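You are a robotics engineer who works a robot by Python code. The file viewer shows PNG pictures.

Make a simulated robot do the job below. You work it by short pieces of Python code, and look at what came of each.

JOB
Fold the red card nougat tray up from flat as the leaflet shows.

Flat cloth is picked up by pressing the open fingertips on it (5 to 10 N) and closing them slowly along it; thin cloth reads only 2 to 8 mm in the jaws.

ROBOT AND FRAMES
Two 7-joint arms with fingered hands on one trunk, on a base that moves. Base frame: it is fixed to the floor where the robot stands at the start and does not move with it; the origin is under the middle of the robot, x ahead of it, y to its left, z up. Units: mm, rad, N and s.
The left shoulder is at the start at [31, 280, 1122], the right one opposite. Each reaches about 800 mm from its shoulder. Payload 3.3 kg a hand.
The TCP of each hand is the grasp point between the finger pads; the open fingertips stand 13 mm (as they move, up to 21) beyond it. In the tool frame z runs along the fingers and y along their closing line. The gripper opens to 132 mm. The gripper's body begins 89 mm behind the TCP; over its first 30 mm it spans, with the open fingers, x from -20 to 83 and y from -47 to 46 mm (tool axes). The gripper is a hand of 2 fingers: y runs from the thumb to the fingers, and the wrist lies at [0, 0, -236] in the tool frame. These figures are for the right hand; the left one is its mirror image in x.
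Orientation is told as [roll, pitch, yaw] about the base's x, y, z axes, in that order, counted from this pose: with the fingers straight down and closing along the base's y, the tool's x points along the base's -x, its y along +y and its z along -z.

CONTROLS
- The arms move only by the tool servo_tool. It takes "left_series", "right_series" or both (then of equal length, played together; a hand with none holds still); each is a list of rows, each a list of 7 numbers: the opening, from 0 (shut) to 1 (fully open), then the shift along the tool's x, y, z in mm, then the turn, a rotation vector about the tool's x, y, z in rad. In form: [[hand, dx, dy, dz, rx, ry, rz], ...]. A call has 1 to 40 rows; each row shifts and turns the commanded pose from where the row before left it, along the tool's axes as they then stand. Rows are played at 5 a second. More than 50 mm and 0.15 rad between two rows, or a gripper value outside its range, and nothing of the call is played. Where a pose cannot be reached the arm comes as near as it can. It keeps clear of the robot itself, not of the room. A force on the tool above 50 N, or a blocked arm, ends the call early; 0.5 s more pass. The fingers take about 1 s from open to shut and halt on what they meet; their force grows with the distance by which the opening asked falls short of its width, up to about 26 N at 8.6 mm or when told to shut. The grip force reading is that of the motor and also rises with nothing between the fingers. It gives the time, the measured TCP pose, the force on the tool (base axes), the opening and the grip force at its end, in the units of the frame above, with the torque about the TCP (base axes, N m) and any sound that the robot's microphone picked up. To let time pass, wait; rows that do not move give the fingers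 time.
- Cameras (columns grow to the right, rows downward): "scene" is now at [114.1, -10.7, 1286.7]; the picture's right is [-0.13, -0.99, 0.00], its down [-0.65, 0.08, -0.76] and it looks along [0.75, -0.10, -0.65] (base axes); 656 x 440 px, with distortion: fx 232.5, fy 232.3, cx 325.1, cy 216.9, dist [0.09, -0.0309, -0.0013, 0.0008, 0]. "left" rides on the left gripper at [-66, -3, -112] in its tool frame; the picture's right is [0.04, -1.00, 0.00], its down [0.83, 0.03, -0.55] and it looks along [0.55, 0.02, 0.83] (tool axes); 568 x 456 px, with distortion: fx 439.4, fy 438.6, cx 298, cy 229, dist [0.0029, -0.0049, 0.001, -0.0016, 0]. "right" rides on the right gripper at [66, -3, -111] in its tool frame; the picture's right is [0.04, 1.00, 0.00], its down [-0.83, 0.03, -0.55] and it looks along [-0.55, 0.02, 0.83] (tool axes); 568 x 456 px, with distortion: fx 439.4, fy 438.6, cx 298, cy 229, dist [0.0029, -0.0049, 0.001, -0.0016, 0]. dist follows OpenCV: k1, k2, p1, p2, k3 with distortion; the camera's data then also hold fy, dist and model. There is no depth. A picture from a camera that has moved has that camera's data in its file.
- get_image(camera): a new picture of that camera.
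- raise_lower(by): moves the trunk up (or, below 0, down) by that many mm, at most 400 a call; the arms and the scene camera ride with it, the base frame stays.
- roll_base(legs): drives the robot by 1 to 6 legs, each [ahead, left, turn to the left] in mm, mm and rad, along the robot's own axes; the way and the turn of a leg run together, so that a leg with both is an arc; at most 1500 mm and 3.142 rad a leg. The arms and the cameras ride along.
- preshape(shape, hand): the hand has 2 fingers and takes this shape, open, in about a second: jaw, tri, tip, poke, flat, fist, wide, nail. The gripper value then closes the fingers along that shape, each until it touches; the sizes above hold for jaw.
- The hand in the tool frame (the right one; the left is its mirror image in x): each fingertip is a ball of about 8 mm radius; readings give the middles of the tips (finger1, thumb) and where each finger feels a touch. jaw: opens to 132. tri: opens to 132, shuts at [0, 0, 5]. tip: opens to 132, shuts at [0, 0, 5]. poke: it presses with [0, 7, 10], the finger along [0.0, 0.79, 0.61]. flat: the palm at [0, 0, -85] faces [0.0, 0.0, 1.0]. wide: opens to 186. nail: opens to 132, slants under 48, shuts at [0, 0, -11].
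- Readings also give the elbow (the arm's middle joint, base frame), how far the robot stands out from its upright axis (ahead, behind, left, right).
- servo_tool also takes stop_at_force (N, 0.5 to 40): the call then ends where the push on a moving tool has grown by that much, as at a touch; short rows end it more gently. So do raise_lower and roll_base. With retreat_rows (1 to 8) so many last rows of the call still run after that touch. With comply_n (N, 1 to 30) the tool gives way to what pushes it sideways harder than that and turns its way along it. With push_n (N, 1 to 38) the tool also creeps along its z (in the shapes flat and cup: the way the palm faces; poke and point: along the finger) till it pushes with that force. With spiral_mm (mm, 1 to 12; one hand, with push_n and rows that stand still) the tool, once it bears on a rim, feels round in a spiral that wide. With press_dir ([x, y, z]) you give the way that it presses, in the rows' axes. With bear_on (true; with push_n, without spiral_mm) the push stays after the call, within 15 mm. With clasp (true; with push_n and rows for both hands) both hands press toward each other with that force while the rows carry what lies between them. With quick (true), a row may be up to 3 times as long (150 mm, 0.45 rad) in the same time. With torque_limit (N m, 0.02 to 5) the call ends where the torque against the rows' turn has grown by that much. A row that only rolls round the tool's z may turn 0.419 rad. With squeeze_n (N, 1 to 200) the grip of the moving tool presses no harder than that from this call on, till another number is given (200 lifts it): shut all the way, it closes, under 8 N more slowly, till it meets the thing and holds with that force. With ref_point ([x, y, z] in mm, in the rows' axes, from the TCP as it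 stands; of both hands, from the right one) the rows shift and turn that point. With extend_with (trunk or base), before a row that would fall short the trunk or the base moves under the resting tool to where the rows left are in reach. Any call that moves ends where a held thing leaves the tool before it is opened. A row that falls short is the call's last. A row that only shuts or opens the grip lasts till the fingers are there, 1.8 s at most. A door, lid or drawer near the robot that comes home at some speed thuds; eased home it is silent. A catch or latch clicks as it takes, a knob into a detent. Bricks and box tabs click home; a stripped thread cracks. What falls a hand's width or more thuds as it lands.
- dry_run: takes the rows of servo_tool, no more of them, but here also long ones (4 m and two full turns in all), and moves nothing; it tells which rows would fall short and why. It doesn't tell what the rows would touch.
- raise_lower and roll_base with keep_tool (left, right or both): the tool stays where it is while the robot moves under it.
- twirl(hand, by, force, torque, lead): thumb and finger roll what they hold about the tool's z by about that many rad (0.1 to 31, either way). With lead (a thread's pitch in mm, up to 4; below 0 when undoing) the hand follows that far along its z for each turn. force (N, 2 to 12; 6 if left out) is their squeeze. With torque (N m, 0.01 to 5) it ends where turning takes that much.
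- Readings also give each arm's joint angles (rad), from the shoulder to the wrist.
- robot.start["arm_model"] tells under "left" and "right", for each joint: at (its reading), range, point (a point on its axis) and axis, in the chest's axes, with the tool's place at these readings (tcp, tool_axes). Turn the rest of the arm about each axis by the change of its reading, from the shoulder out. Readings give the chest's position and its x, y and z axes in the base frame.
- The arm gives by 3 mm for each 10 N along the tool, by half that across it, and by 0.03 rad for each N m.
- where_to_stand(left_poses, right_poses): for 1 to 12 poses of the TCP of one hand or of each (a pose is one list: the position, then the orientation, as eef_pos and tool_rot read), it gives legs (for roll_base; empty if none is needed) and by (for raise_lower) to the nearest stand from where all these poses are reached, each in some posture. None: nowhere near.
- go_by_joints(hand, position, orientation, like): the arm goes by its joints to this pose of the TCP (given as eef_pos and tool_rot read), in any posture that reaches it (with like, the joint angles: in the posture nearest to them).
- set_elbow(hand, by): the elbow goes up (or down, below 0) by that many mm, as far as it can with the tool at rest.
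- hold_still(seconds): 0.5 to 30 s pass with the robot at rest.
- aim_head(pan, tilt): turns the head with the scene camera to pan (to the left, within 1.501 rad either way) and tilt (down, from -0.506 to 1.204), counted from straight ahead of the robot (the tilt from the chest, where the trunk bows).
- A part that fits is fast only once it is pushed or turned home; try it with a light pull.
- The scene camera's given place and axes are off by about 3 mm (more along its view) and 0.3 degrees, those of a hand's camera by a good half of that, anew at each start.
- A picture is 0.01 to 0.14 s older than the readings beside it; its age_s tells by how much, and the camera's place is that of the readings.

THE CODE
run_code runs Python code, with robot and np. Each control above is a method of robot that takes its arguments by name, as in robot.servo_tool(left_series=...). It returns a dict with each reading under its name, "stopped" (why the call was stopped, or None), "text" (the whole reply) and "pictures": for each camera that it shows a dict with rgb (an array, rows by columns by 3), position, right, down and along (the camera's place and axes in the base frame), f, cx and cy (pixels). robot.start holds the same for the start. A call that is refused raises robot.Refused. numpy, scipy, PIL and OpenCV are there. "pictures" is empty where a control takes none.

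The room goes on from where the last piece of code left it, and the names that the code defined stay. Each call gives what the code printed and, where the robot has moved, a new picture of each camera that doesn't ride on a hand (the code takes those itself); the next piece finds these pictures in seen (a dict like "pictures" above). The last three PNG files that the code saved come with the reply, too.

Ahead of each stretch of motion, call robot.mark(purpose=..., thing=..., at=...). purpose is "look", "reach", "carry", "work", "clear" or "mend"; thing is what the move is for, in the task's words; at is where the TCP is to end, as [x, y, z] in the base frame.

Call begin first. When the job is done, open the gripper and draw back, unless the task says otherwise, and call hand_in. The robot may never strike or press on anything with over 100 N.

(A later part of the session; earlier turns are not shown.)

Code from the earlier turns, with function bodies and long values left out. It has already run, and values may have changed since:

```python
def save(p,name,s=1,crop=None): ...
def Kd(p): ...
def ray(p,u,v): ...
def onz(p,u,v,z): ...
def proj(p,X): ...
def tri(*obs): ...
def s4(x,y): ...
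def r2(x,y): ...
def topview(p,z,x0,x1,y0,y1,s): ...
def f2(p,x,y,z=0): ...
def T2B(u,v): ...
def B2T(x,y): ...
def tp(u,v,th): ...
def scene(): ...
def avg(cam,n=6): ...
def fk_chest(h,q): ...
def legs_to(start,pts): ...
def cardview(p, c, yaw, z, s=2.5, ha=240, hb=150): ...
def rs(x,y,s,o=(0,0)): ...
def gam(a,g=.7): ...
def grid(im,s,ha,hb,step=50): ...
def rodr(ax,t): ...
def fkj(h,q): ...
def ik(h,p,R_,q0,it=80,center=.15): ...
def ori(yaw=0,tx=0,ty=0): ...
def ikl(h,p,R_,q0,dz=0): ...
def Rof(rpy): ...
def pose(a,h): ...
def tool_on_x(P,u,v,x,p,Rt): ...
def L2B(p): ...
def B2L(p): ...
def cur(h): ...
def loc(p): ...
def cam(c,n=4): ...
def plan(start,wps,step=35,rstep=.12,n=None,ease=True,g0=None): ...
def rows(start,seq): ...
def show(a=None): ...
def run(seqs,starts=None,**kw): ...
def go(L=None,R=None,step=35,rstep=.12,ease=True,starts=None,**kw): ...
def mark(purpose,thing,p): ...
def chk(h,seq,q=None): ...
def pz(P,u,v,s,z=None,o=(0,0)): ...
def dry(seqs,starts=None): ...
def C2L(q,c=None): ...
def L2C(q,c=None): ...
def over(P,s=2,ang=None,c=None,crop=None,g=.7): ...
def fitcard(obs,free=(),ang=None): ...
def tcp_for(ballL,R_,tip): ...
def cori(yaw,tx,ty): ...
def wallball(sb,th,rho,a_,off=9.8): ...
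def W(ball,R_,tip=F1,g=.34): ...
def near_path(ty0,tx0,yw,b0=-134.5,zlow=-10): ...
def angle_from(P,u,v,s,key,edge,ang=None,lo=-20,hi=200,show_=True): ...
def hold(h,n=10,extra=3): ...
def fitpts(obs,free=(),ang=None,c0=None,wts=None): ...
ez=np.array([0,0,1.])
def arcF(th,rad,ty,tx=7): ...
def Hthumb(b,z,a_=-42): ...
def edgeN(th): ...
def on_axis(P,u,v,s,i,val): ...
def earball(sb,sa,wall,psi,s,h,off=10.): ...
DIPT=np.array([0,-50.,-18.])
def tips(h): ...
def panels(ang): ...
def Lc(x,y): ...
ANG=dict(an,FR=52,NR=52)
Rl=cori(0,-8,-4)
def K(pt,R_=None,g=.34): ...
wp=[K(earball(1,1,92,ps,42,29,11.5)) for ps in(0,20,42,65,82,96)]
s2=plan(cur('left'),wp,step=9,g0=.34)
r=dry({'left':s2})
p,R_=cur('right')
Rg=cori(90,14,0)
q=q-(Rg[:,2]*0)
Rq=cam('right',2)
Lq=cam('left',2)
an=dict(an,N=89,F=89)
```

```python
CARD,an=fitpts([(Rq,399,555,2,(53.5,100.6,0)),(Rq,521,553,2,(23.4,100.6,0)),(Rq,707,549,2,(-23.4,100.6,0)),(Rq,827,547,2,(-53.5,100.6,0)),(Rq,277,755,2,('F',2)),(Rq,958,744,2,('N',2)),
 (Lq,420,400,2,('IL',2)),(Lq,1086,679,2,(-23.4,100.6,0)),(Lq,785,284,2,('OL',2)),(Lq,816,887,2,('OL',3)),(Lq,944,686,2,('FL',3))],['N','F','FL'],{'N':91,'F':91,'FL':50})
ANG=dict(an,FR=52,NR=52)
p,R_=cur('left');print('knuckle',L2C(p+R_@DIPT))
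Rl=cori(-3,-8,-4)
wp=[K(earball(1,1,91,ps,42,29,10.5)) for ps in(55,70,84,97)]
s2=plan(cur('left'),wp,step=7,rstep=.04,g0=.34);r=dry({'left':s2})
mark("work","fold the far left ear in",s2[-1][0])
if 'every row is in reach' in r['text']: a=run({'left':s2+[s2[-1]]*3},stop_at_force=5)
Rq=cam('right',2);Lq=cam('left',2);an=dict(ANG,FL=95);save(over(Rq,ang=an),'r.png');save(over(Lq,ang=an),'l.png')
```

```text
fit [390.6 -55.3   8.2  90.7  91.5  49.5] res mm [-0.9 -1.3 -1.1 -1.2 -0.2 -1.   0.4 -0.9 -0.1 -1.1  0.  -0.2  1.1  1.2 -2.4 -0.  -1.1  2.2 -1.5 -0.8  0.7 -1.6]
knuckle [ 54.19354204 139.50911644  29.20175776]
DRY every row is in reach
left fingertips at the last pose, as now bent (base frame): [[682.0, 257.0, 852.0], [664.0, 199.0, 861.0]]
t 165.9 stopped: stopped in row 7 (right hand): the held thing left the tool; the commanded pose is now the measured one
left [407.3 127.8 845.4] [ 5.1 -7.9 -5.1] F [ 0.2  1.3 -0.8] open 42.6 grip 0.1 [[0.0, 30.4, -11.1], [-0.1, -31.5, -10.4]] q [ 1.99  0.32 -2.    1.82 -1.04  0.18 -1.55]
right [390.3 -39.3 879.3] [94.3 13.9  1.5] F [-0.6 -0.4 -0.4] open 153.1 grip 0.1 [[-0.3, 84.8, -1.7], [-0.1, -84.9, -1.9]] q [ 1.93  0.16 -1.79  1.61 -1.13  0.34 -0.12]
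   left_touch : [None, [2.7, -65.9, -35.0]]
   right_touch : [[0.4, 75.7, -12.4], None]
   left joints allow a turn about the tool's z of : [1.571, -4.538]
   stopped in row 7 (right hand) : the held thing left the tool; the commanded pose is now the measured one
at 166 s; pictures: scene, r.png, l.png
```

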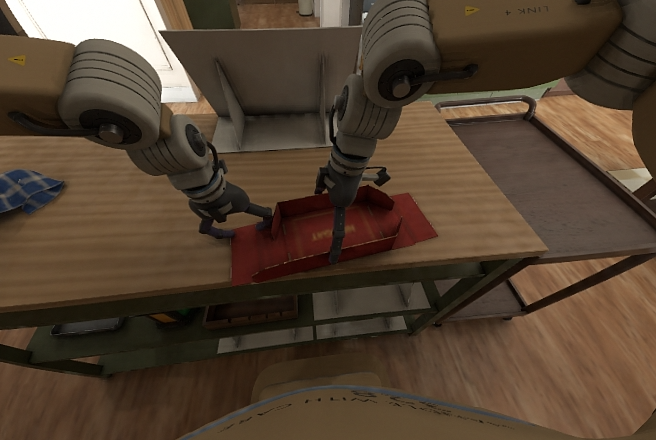

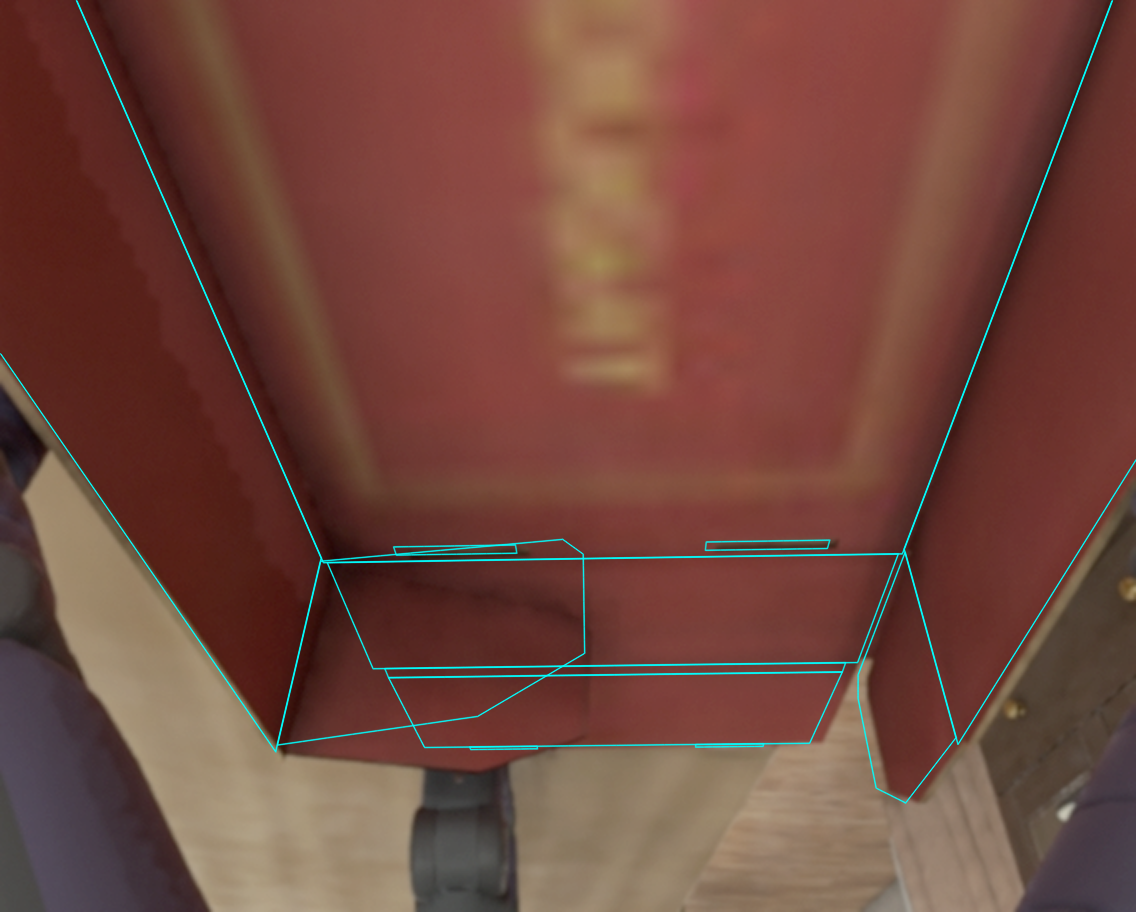

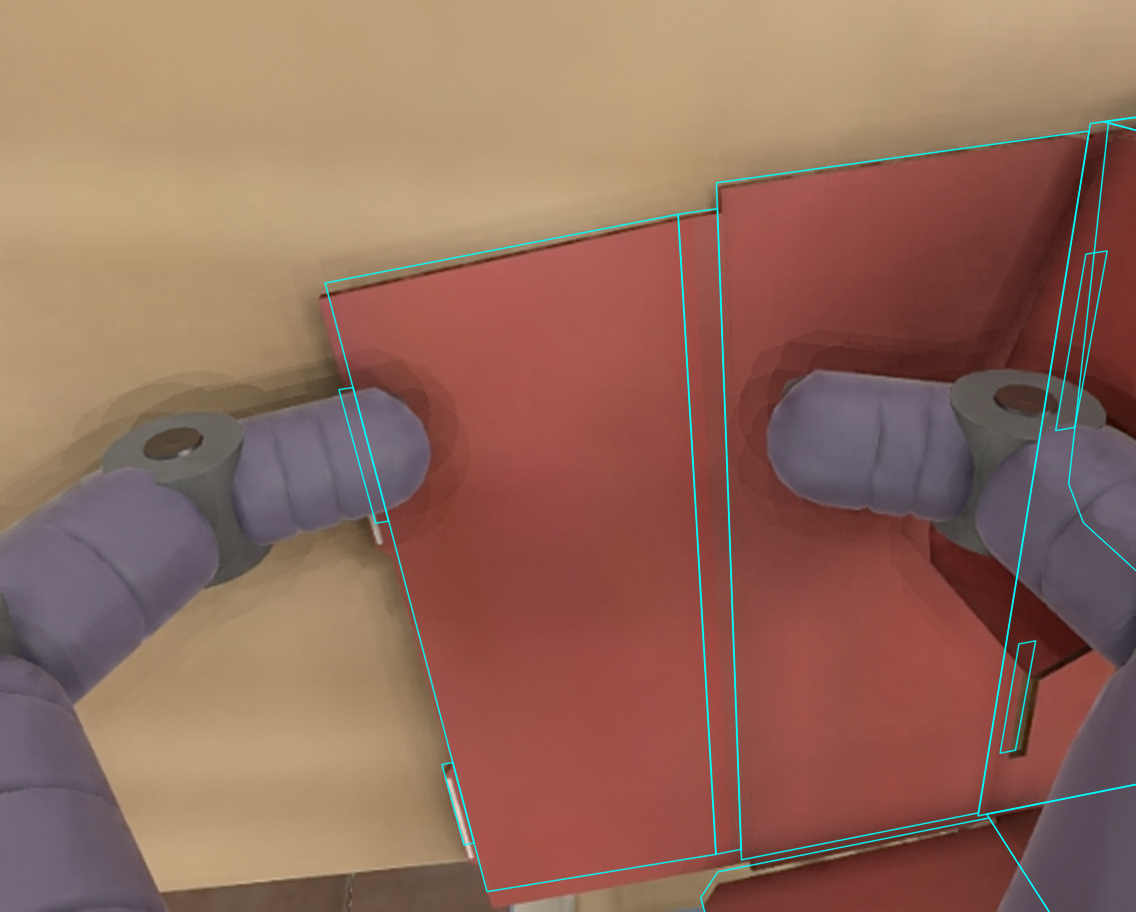

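```python
p,R_=cur('right')
a=run({'right':[(p,R_,.79)]*4},squeeze_n=4)
CARD=dict(x=389.6,y=-55.,yaw=8.3)
p,R_=cur('left');k0=L2C(p+R_@DIPT);print('knuckle',k0)
wp=[K(C2L([33,a_,29])) for a_ in(k0[1]-6,k0[1]-15)]
s2=plan(cur('left'),wp,step=4,rstep=.04,g0=.34)
a=run({'left':s2+[s2[-1]]*3},stop_at_force=6)
Rq=cam('right',2);Lq=cam('left',2);an=dict(ANG,FL=95);save(over(Rq,ang=an),'r.png');save(over(Lq,ang=an),'l.png')
```

```text
t 167.6 stopped: None
left [407.2 126.8 845.7] [ 5.1 -7.9 -5.2] F [-0.1  0.1  0.6] open 42.6 grip 0.0 [[0.0, 30.4, -11.1], [-0.1, -31.5, -10.4]] q [ 1.99  0.32 -2.    1.82 -1.05  0.18 -1.55]
right [390.5 -39.5 879.9] [94.3 13.9  1.5] F [0.  0.4 1.3] open 142.1 grip 1.1 [[0.2, 82.7, 1.4], [0.5, -80.6, 1.8]] q [ 1.93  0.16 -1.79  1.61 -1.14  0.34 -0.12]
   left_mean force : [0.19, 0.3, -0.18]
   left_touch : [None, [2.5, -65.1, -32.5]]
   right_mean force : [-0.54, -0.3, 1.5]
   right_touch : [[-0.5, 71.3, -12.6], [0.9, -70.2, -13.0]]
   right joints allow a turn about the tool's z of : [3.142, -3.316]
knuckle [ 39.01043955 130.643222    28.85960771]
t 169.9 stopped: None
left [401.8 110.5 847.8] [ 5.1 -7.1 -5.1] F [-0.3  0.7  0.3] open 42.6 grip 0.0 [[0.0, 30.4, -11.1], [-0.1, -31.5, -10.4]] q [ 1.99  0.27 -1.98  1.81 -1.06  0.18 -1.51]
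right [390.4 -39.6 879.3] [94.3 13.9  1.5] F [-0.9  0.5 -0.8] open 147.2 grip 0.3 [[-0.1, 81.2, 1.3], [-0.5, -81.1, 1.1]] q [ 1.93  0.16 -1.79  1.61 -1.13  0.34 -0.12]
   left_mean force : [0.12, 0.31, 0.21]
   left_touch : [None, [0.3, -65.8, -32.1]]
   right_mean force : [-0.51, -0.41, 0.14]
   right_touch : [[-0.2, 70.1, -11.6], [0.7, -71.4, -14.6]]
   left joints allow a turn about the tool's z of : [1.571, -4.538]
at 170 s; pictures: scene, r.png, l.png
```

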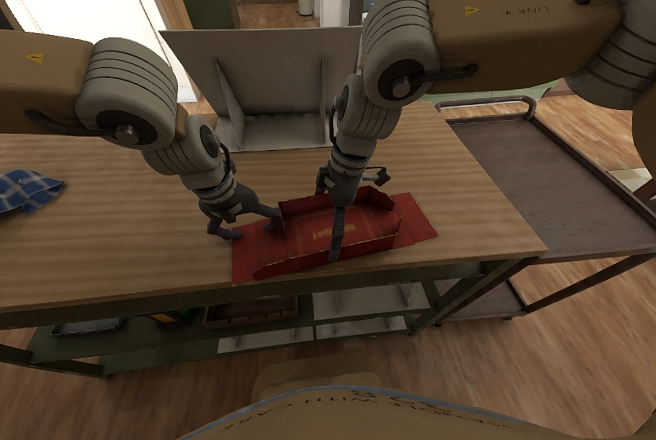

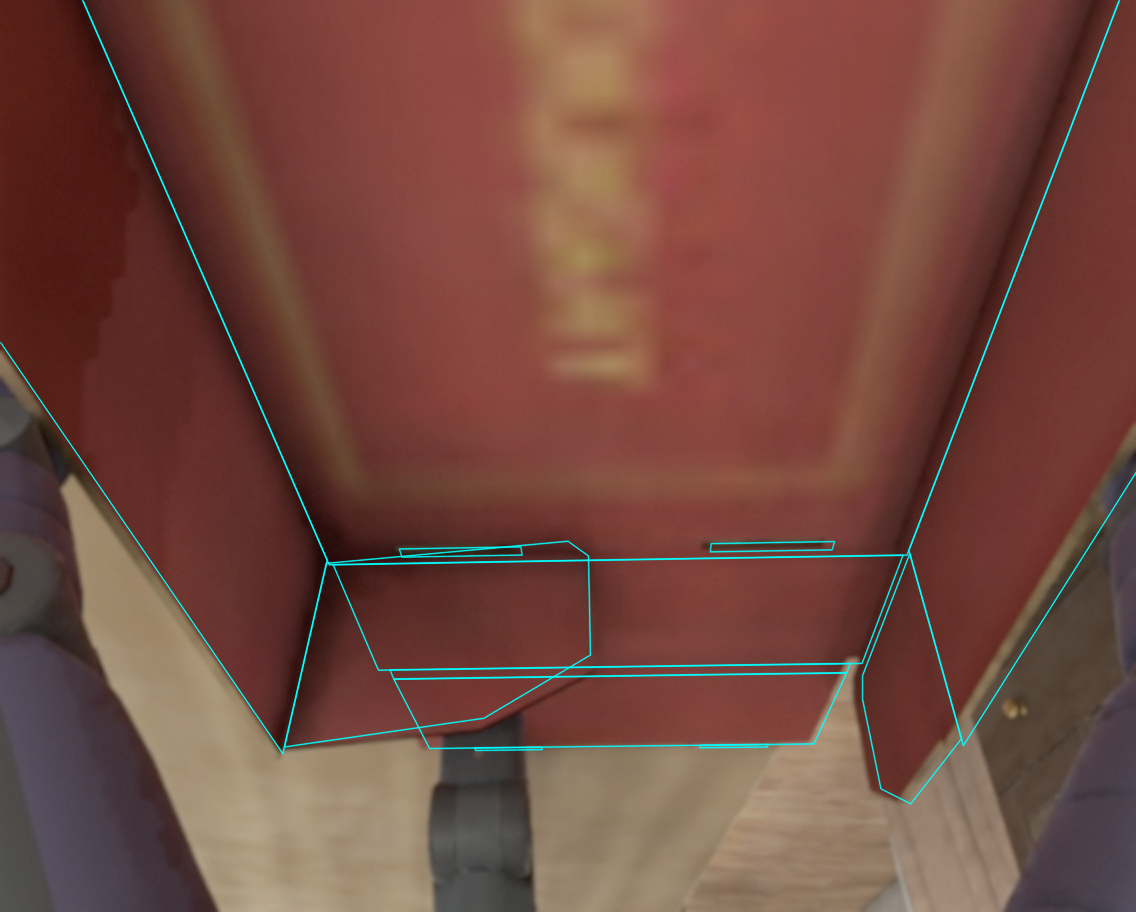

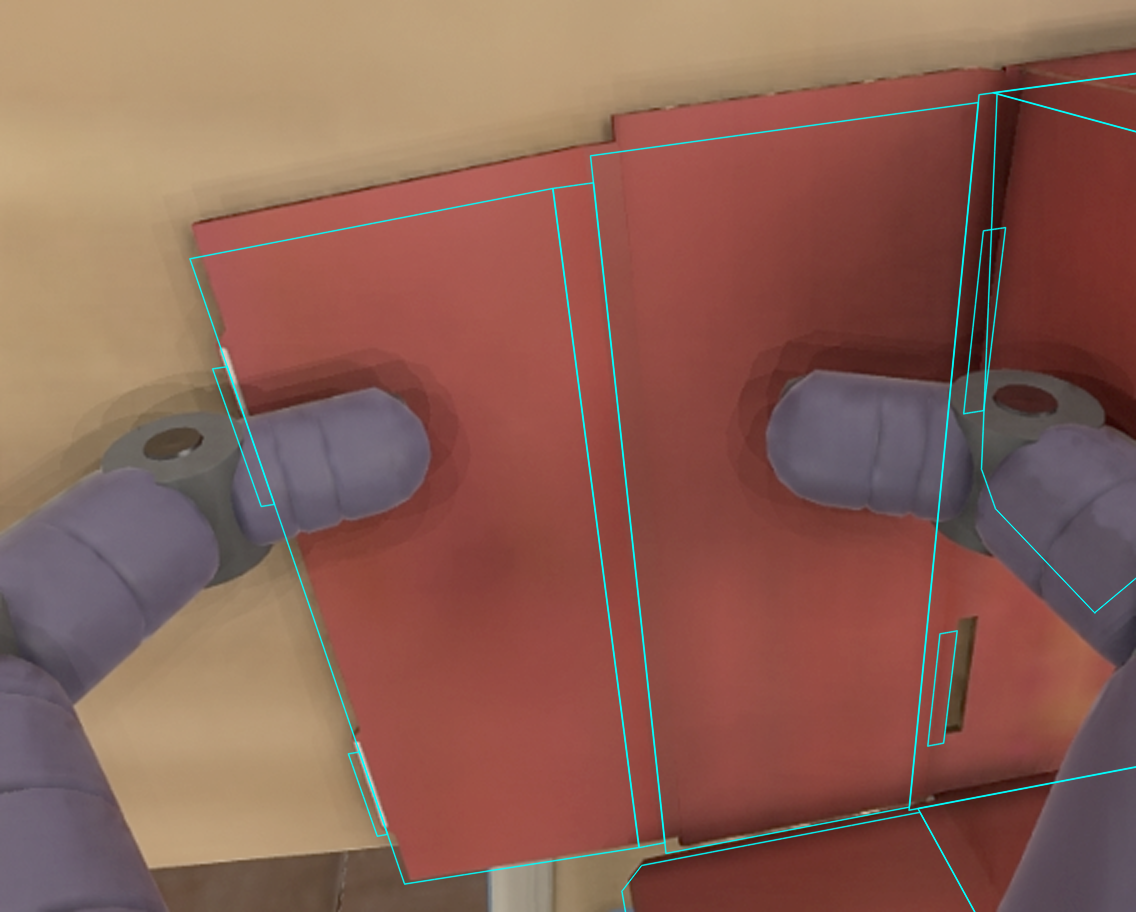

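```python
CARD,an=fitpts([(Rq,703,545,2,(-23.4,100.6,0)),(Rq,823,544,2,(-53.5,100.6,0)),(Rq,281,754,2,('F',2)),(Rq,943,741,2,('N',2)),(Rq,814,744,2,('IL',3)),
 (Lq,192,225,2,('IL',2)),(Lq,968,617,2,(-23.4,100.6,0)),(Lq,955,731,2,(-53.5,100.6,0)),(Lq,611,117,2,('OL',2)),(Lq,679,844,2,('OL',3))],['N','F'],{'N':95,'F':91,'FL':92})
ANG=dict(an,FR=52,NR=52)
wp=[K(earball(1,1,91,ps,42,29,11)) for ps in(105,122,140,158)]
s2=plan(cur('left'),wp,step=7,rstep=.04,g0=.34);r=dry({'left':s2})
mark("work","crease the far left ear",s2[-1][0])
if 'every row is in reach' in r['text']: a=run({'left':s2+[s2[-1]]*4},stop_at_force=4)
Rq=cam('right',2);Lq=cam('left',2);an=dict(ANG,FL=155);save(over(Rq,ang=an),'r.png');save(over(Lq,ang=an),'l.png')
```

```text
fit [393.5 -57.    8.6  92.7  95.2] res mm [-1.2 -1.  -0.2 -1.4 -0.1 -1.5  0.  -0.4 -2.5 -1.5  1.3  1.7 -1.  -0.  -1.2  0.  -0.9  1.9 -0.2 -0.5]
DRY every row is in reach
left fingertips at the last pose, as now bent (base frame): [[691.0, 210.0, 852.0], [674.0, 152.0, 860.0]]
t 173.4 stopped: None
left [427.7  64.2 845. ] [ 5.6 -7.1 -5.3] F [-0.2  0.3 -0.1] open 46.6 grip 0.0 [[0.0, 30.4, -11.1], [0.2, -31.9, -10.6]] q [ 1.96  0.09 -1.98  1.57 -1.06  0.25 -1.54]
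right [390.4 -39.9 879.5] [94.2 13.8  1.3] F [ 1.1 -0.8  0.9] open 145.5 grip 0.6 [[-0.1, 81.2, 1.3], [-0.2, -82.1, 0.1]] q [ 1.93  0.16 -1.79  1.61 -1.13  0.34 -0.12]
   left_mean force : [-0.49, 0.51, -0.18]
   left_touch : [None, [-6.2, -62.9, -35.0]]
   right_mean force : [0.43, -0.16, 0.87]
   right_touch : [[0.4, 70.6, -11.6], [-0.7, -70.7, -13.0]]
   left joints allow a turn about the tool's z of : [1.745, -4.712]
at 173 s; pictures: scene, r.png, l.png
```

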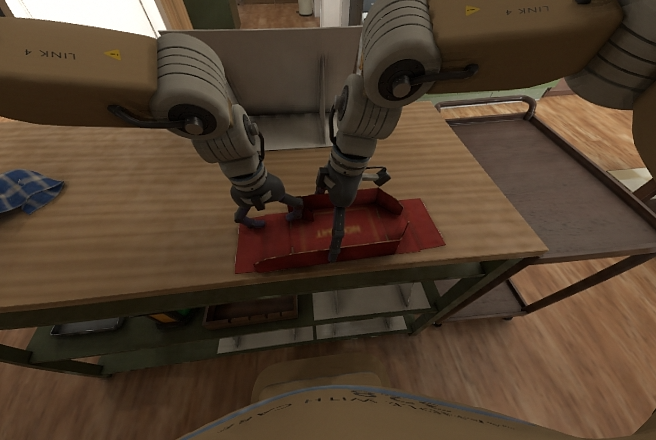

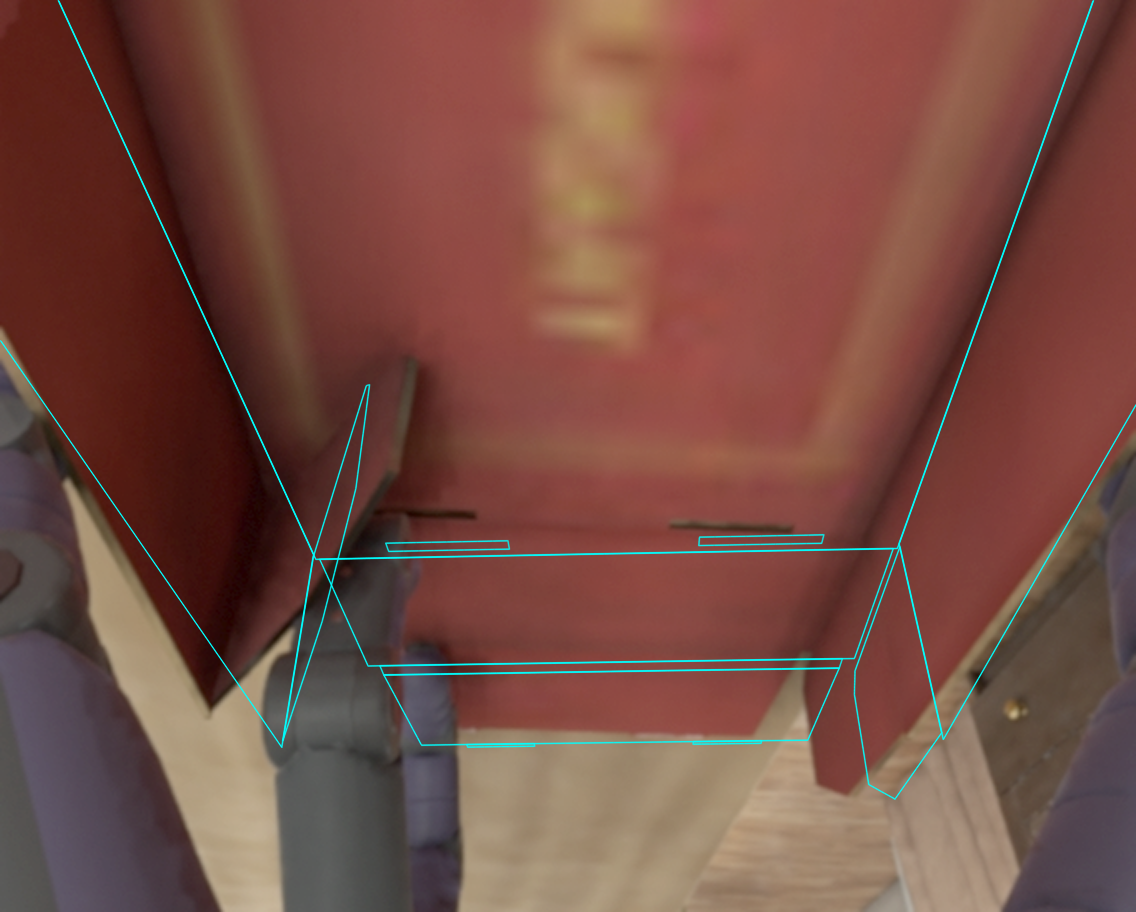

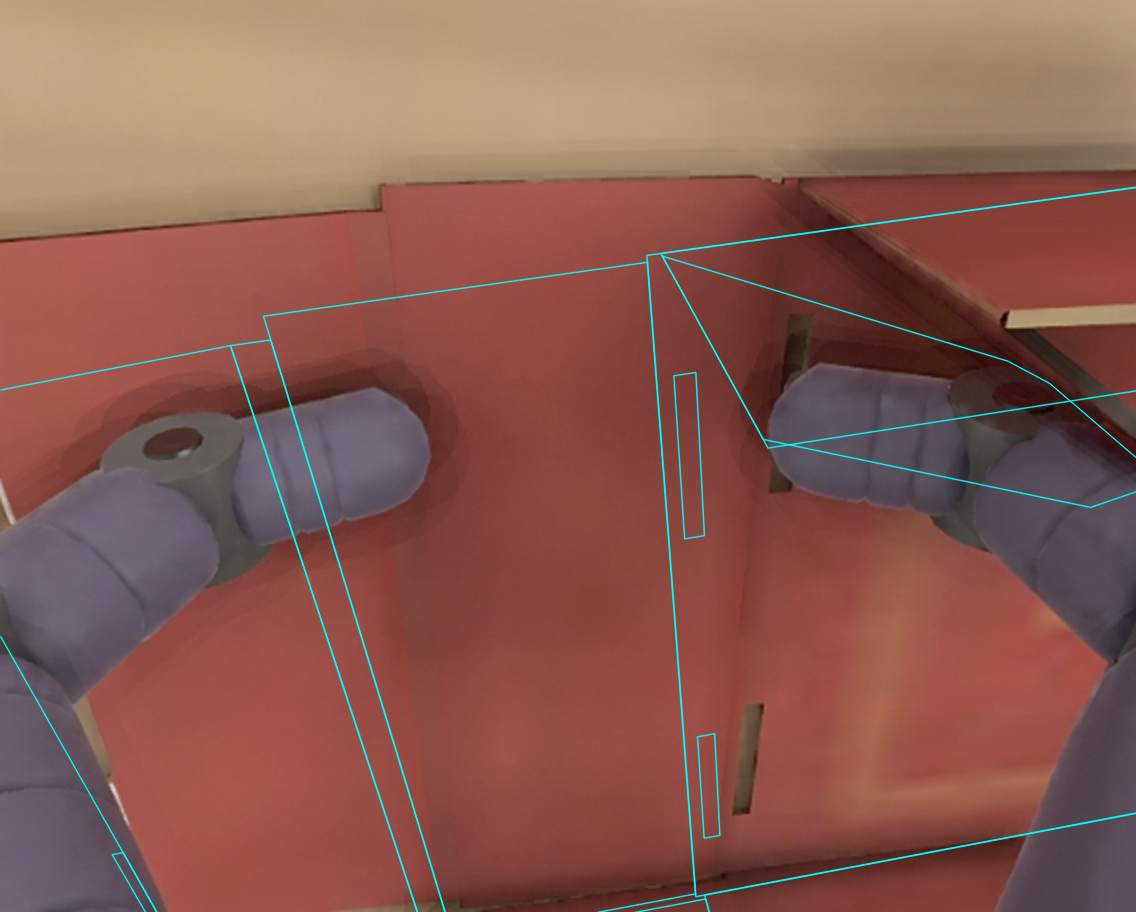

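```python
p,R_=cur('right')
mark("mend","hold the long walls upright",p-4*ez)
a=run({'right':[(p-1*ez,R_,.84),(p-3*ez,R_,.84)]+[(p-4*ez,R_,.84)]*6},push_n=3,press_dir=[float(x) for x in R_.T@-ez])
print(tips('right'))
Rq=cam('right',2);Lq=cam('left',2);save(gam(Rq['rgb']),'r.png',2);save(gam(Lq['rgb']),'l.png',2)
```

```text
t 175.5 stopped: None
left [427.6  64.1 845. ] [ 5.6 -7.1 -5.3] F [-1.4 -0.1 -0.6] open 42.7 grip 0.1 [[0.0, 30.4, -11.1], [0.9, -30.5, -10.8]] q [ 1.95  0.09 -1.98  1.56 -1.06  0.25 -1.54]
right [390.5 -39.2 874.7] [94.2 13.8  1.2] F [ 1.1 -0.4  4.2] open 156.6 grip 3.5 [[0.2, 82.9, -0.9], [-0.2, -85.2, -2.4]] q [ 1.92  0.16 -1.8   1.61 -1.13  0.32 -0.12]
   left_mean force : [-0.03, 0.29, 0.15]
   left_touch : [None, [-6.6, -64.4, -35.9]]
   right_mean force : [0.04, -0.56, 1.53]
   right_touch : [[0.4, 73.5, -19.1], [1.1, -74.5, -19.9]]
   right joints allow a turn about the tool's z of : [3.142, -3.316]
[array([-82.9,  24.1,  34. ]), array([84.7, 11. , 34.9])]
at 176 s; pictures: scene, r.png, l.png
```

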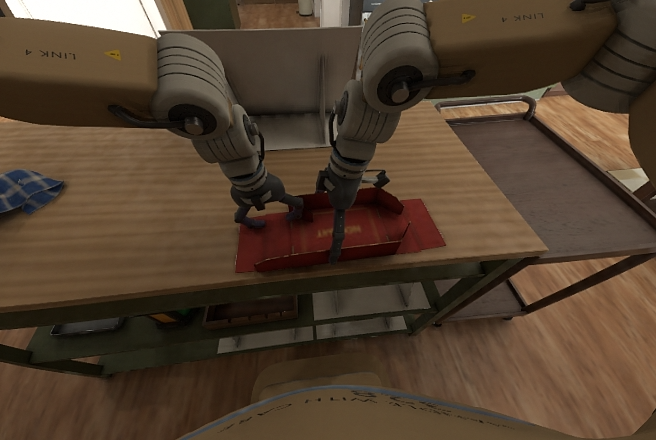

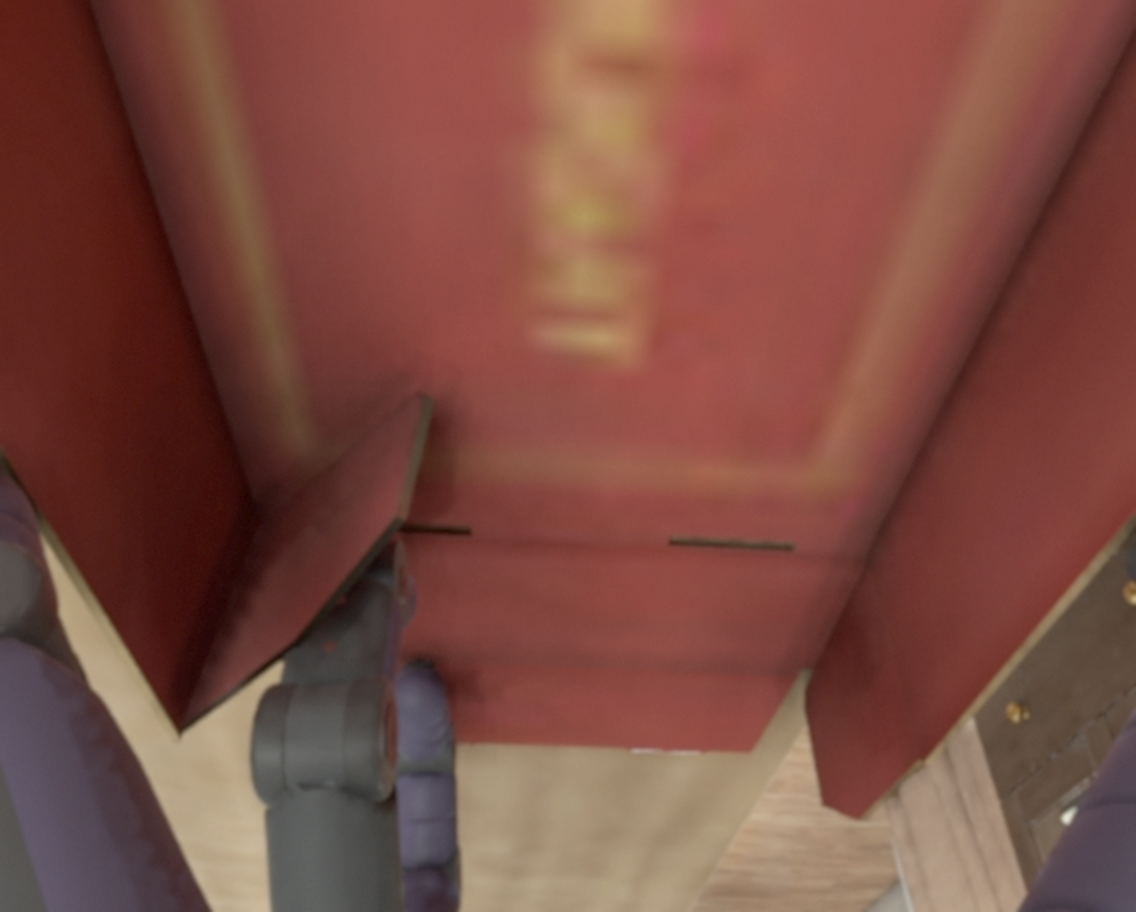

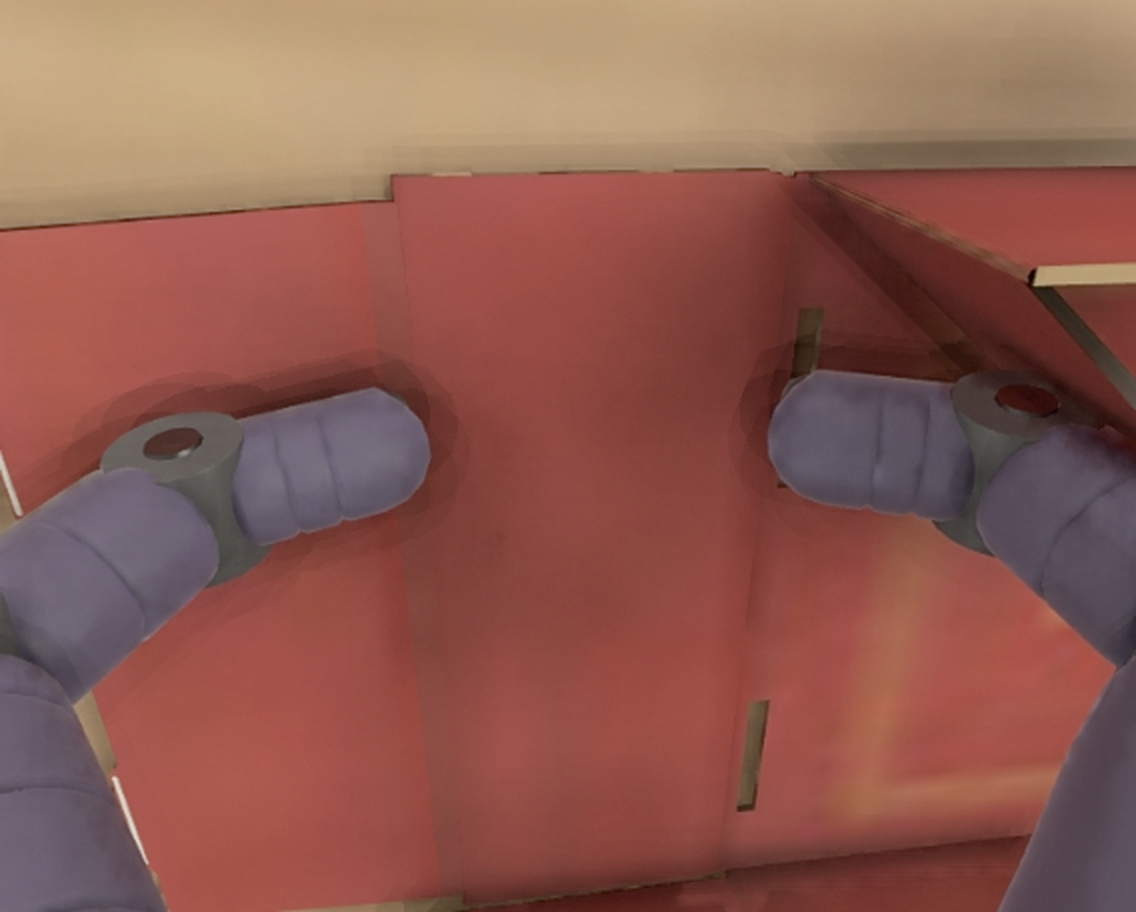

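```python
CARD,an=fitpts([(Rq,470,531,2,(23.4,100.6,0)),(Rq,669,542,2,(-23.4,100.6,0)),(Rq,794,547,2,(-53.5,100.6,0)),(Rq,179,737,2,('F',2)),(Rq,920,763,2,('N',2)),(Rq,751,751,2,('IL',3)),(Rq,399,525,2,('FL',4)),(Rq,428,398,2,('FL',3)),
 (Lq,810,308,2,(53.5,100.6,0)),(Lq,760,701,2,(-23.4,100.6,0)),(Lq,746,810,2,(-53.5,100.6,0)),(Lq,392,177,2,('OL',2)),(Lq,1035,280,2,('F',2))],['N','F','FL'],{'N':90,'F':90,'FL':130},c0=dict(x=393,y=-70,yaw=2))
ANG=dict(an,FR=52,NR=52)
p,R_=cur('left');k0=L2C(p+R_@DIPT);print('knuckle',k0)
Rl=cori(2,-7,-4)
wp=[K(earball(1,1,an['F'],ps,42,29,10)) for ps in(142,153,163)]
s2=plan(cur('left'),wp,step=5,rstep=.04,g0=.34);r=dry({'left':s2})
mark("work","crease the far left ear",s2[-1][0])
if 'every row is in reach' in r['text']: a=run({'left':s2+[s2[-1]]*4},stop_at_force=3.5)
Rq=cam('right',2);Lq=cam('left',2);an=dict(ANG,FL=160);save(over(Rq,ang=an),'r.png');save(over(Lq,ang=an),'l.png')
```

```text
fit [389.6 -71.    0.4  90.1  98.7 142.1] res mm [-0.5 -4.1  0.1 -3.4  0.3 -2.5  8.6 -5.6  0.1 -2.8 -4.1 -2.1 -9.4  9.8 -0.4  8.7  2.4 -0.7  0.  -1.8 -1.  -1.8  4.2 -0.6 -2.3  8.2]
knuckle [41.3071007  87.71895586 27.59317869]
DRY every row is in reach
left fingertips at the last pose, as now bent (base frame): [[692.0, 186.0, 850.0], [671.0, 129.0, 858.0]]
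t 177.3 stopped: stopped in row 6 (left hand): the force on the tool changed by as much as was asked; the commanded pose now lies on the row's line, as far along as the tool got
left [424.4  52.2 843.3] [ 2.2 -7.5 -4. ] F [-0.8 -0.5  1.6] open 42.7 grip 0.0 [[0.0, 30.4, -11.1], [0.9, -30.5, -10.8]] q [ 1.95  0.05 -1.98  1.52 -1.05  0.28 -1.6 ]
right [390.2 -39.1 874.2] [94.2 13.8  1.3] F [ 0.4 -0.5  1.6] open 156.4 grip 2.6 [[0.2, 82.9, -0.9], [-0.4, -84.4, -1.3]] q [ 1.92  0.15 -1.8   1.61 -1.13  0.32 -0.12]
   left_touch : [[5.0, 26.5, -3.3], None]
   right_touch : [[1.1, 71.6, -19.4], [1.1, -74.1, -19.3]]
   left joints allow a turn about the tool's z of : [1.745, -4.712]
   stopped in row 6 (left hand) : the force on the tool changed by as much as was asked; the commanded pose now lies on the row's line, as far along as the tool got
at 177 s; pictures: scene, r.png, l.png
```

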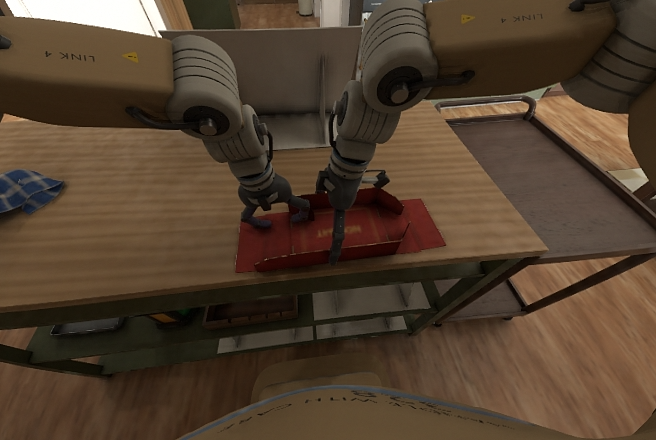

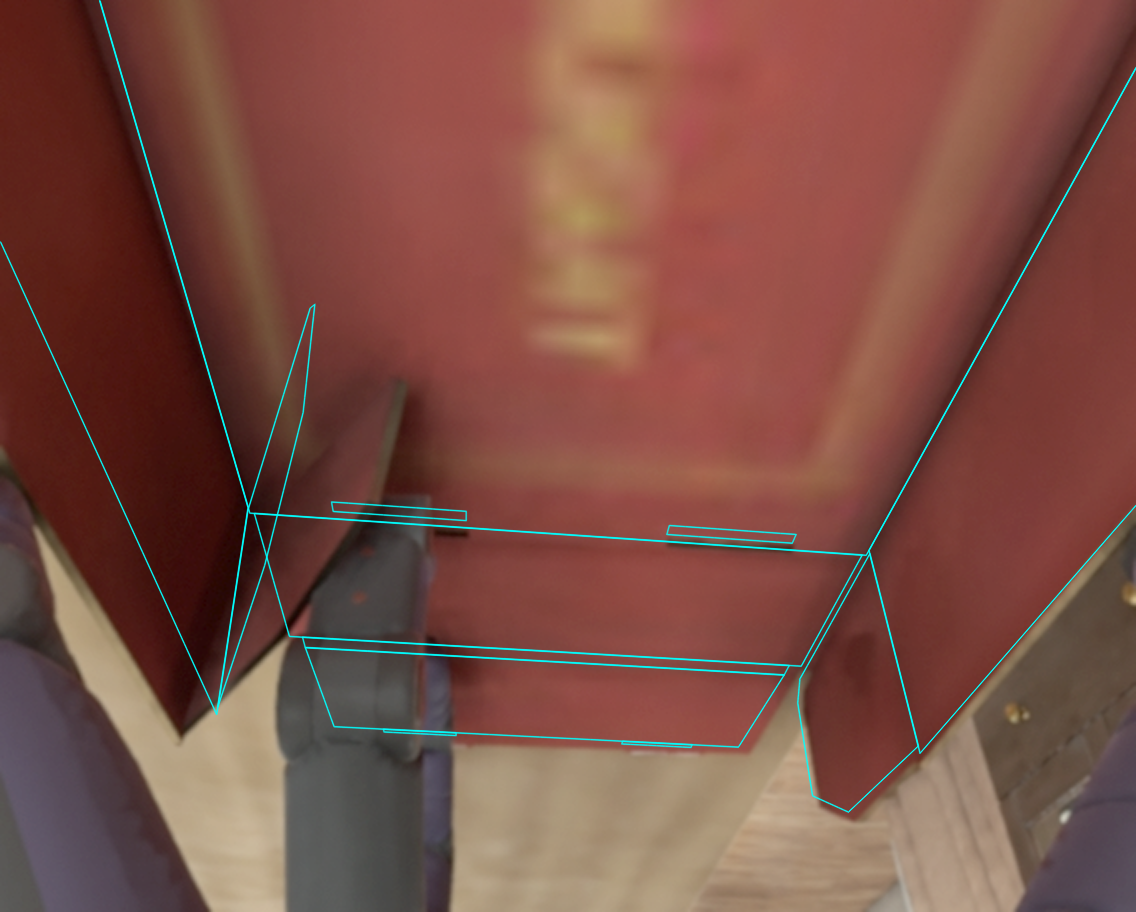

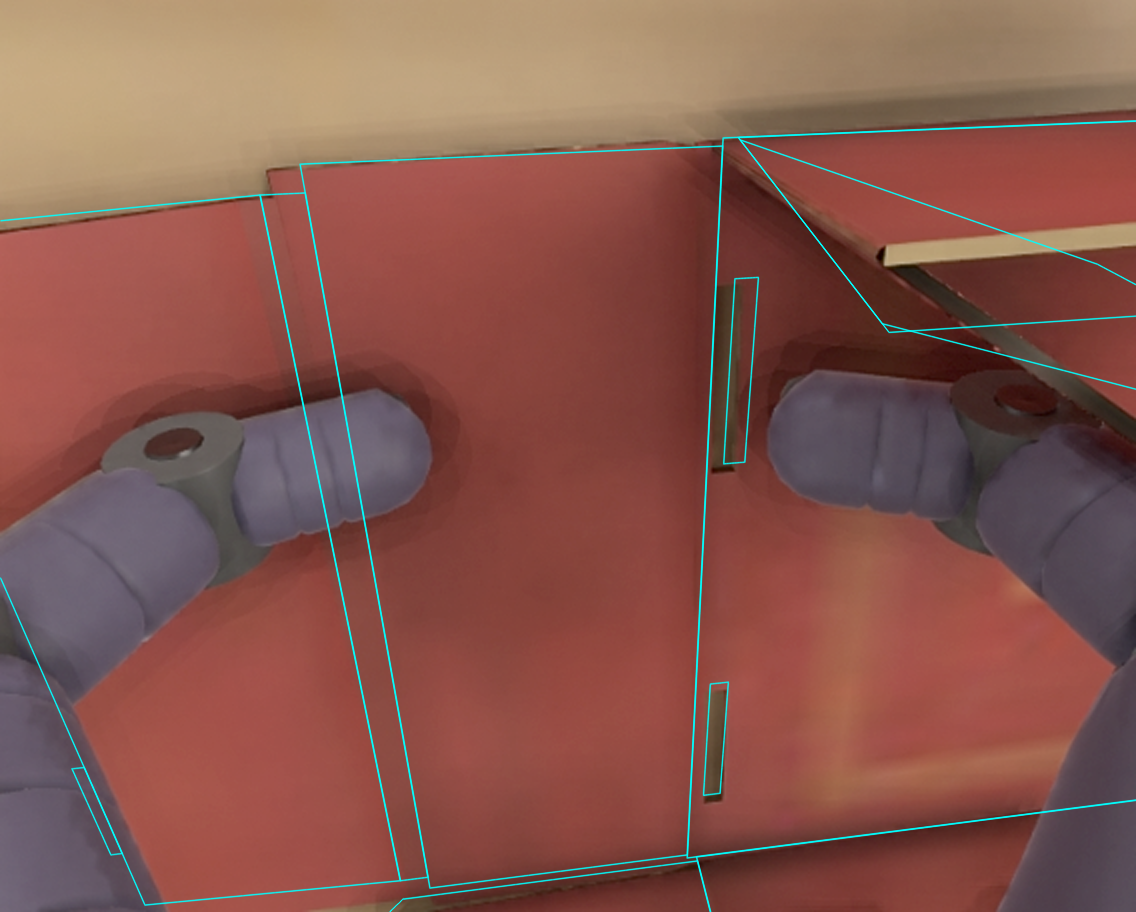

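```python
CARD,an=fitpts([(Rq,467,533,2,(23.4,100.6,0)),(Rq,667,543,2,(-23.4,100.6,0)),(Rq,792,548,2,(-53.5,100.6,0)),(Rq,181,738,2,('F',2)),(Rq,918,765,2,('N',2)),(Rq,749,752,2,('IL',3)),(Rq,378,507,2,('FL',3)),(Rq,402,382,2,('FL',2)),
 (Lq,727,285,2,(53.5,100.6,0)),(Lq,722,470,2,(23.4,100.6,0)),(Lq,713,800,2,(-53.5,100.6,0)),(Lq,268,171,2,('OL',2)),(Lq,885,258,2,('F',2))],['N','F','FL'],{'N':90,'F':90,'FL':130},c0=dict(x=393,y=-70,yaw=2))
ANG=dict(an,FR=52,NR=52)
p,R_=cur('left');k0=L2C(p+R_@DIPT);print('knuckle',k0,tips('left'))
save(over(Rq),'r.png');save(over(Lq),'l.png')
```

```text
fit [390.8 -68.2   1.5  90.6  88.9 142.9] res mm [ 0.4 -2.   0.4 -1.7  0.6 -1.2 -0.7 -2.9  0.1 -2.1 -1.2 -1.   0.2 -2.4  1.1 -0.1 -1.2 -0.2 -1.4 -0.3 -2.3 -0.6 -0.1  1.3 -2.6 -1.1]
knuckle [35.7822626  72.22873737 25.92134515] [array([ 35.9, 151. ,   8.5]), array([35.3, 90.6, 16.2])]
at 177 s; pictures: r.png, l.png
```

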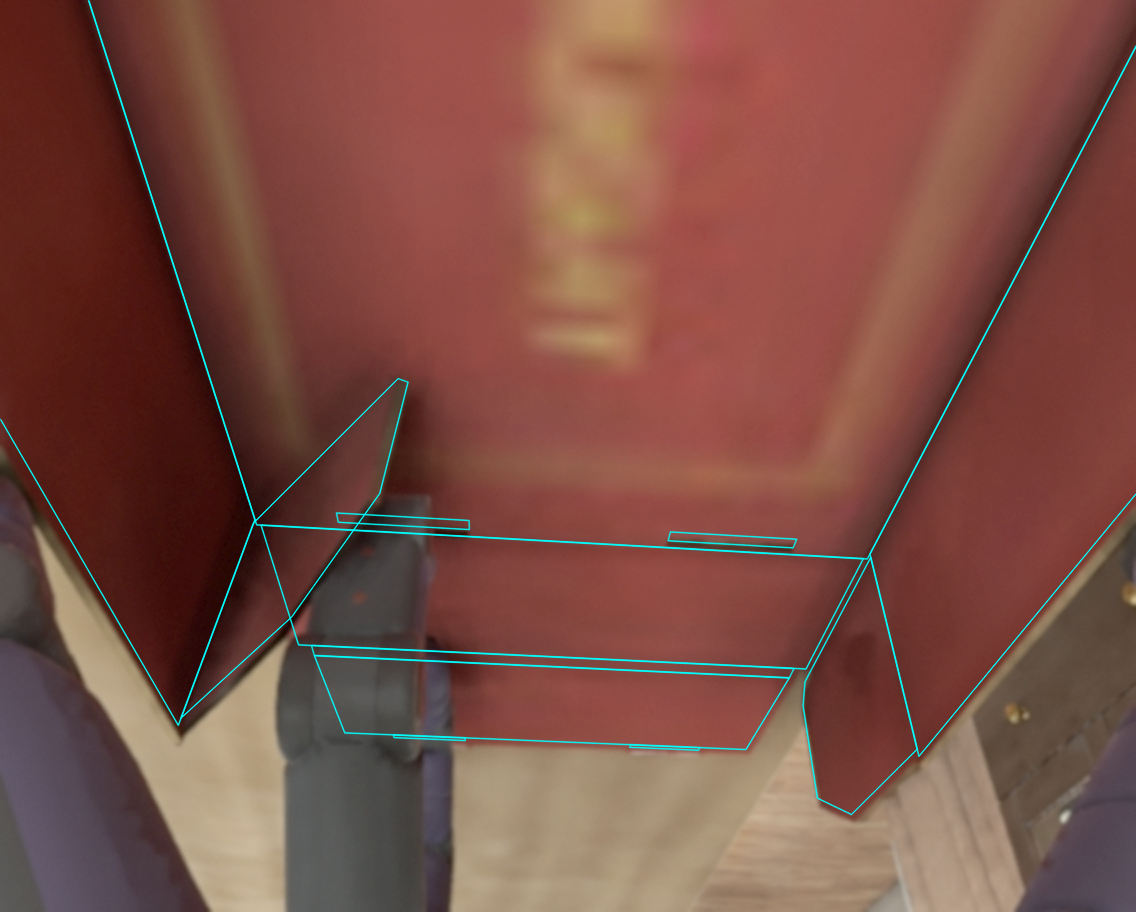

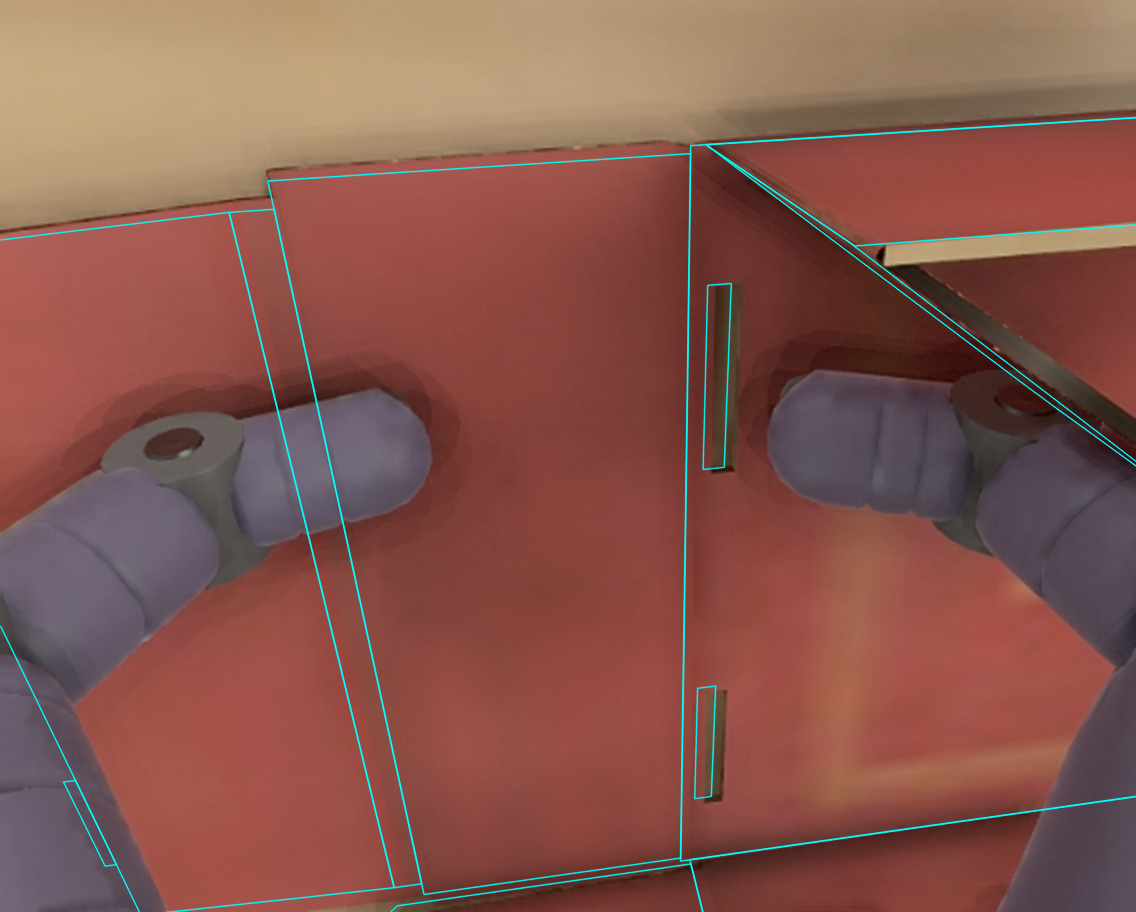

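```python
Rl=cori(1,-7,-4)
wp=[K(earball(1,1,89.5,ps,46,31.5,10)) for ps in(150,157,164)]
s2=plan(cur('left'),wp,step=5,rstep=.04,g0=.34);r=dry({'left':s2})
mark("work","crease the far left ear",s2[-1][0])
if 'every row is in reach' in r['text']: a=run({'left':s2+[s2[-1]]*4},stop_at_force=3.5)
Rq=cam('right',2);Lq=cam('left',2);an=dict(ANG,FL=160);save(over(Rq,ang=an),'r.png');save(over(Lq,ang=an),'l.png')
```

```text
DRY every row is in reach
left fingertips at the last pose, as now bent (base frame): [[694.0, 184.0, 855.0], [674.0, 126.0, 862.0]]
t 179.7 stopped: None
left [438.7  41.8 845.6] [ 2.6 -6.9 -3.9] F [ 0.   0.4 -0.4] open 43.8 grip 0.1 [[-0.3, 31.2, -10.7], [0.9, -30.5, -10.8]] q [ 1.95 -0.02 -2.    1.39 -1.06  0.34 -1.64]
right [390.5 -39.1 874.2] [94.2 13.8  1.3] F [-0.6  1.2  1.7] open 156.1 grip 0.4 [[-0.2, 85.7, -1.7], [0.2, -85.6, -3.7]] q [ 1.92  0.15 -1.8   1.61 -1.13  0.32 -0.12]
   left_mean force : [0.12, 0.2, -0.07]
   right_mean force : [0.51, 0.22, 1.18]
   right_touch : [[1.4, 73.4, -18.6], [1.1, -73.8, -19.5]]
   left joints allow a turn about the tool's z of : [1.745, -4.887]
at 180 s; pictures: scene, r.png, l.png
```

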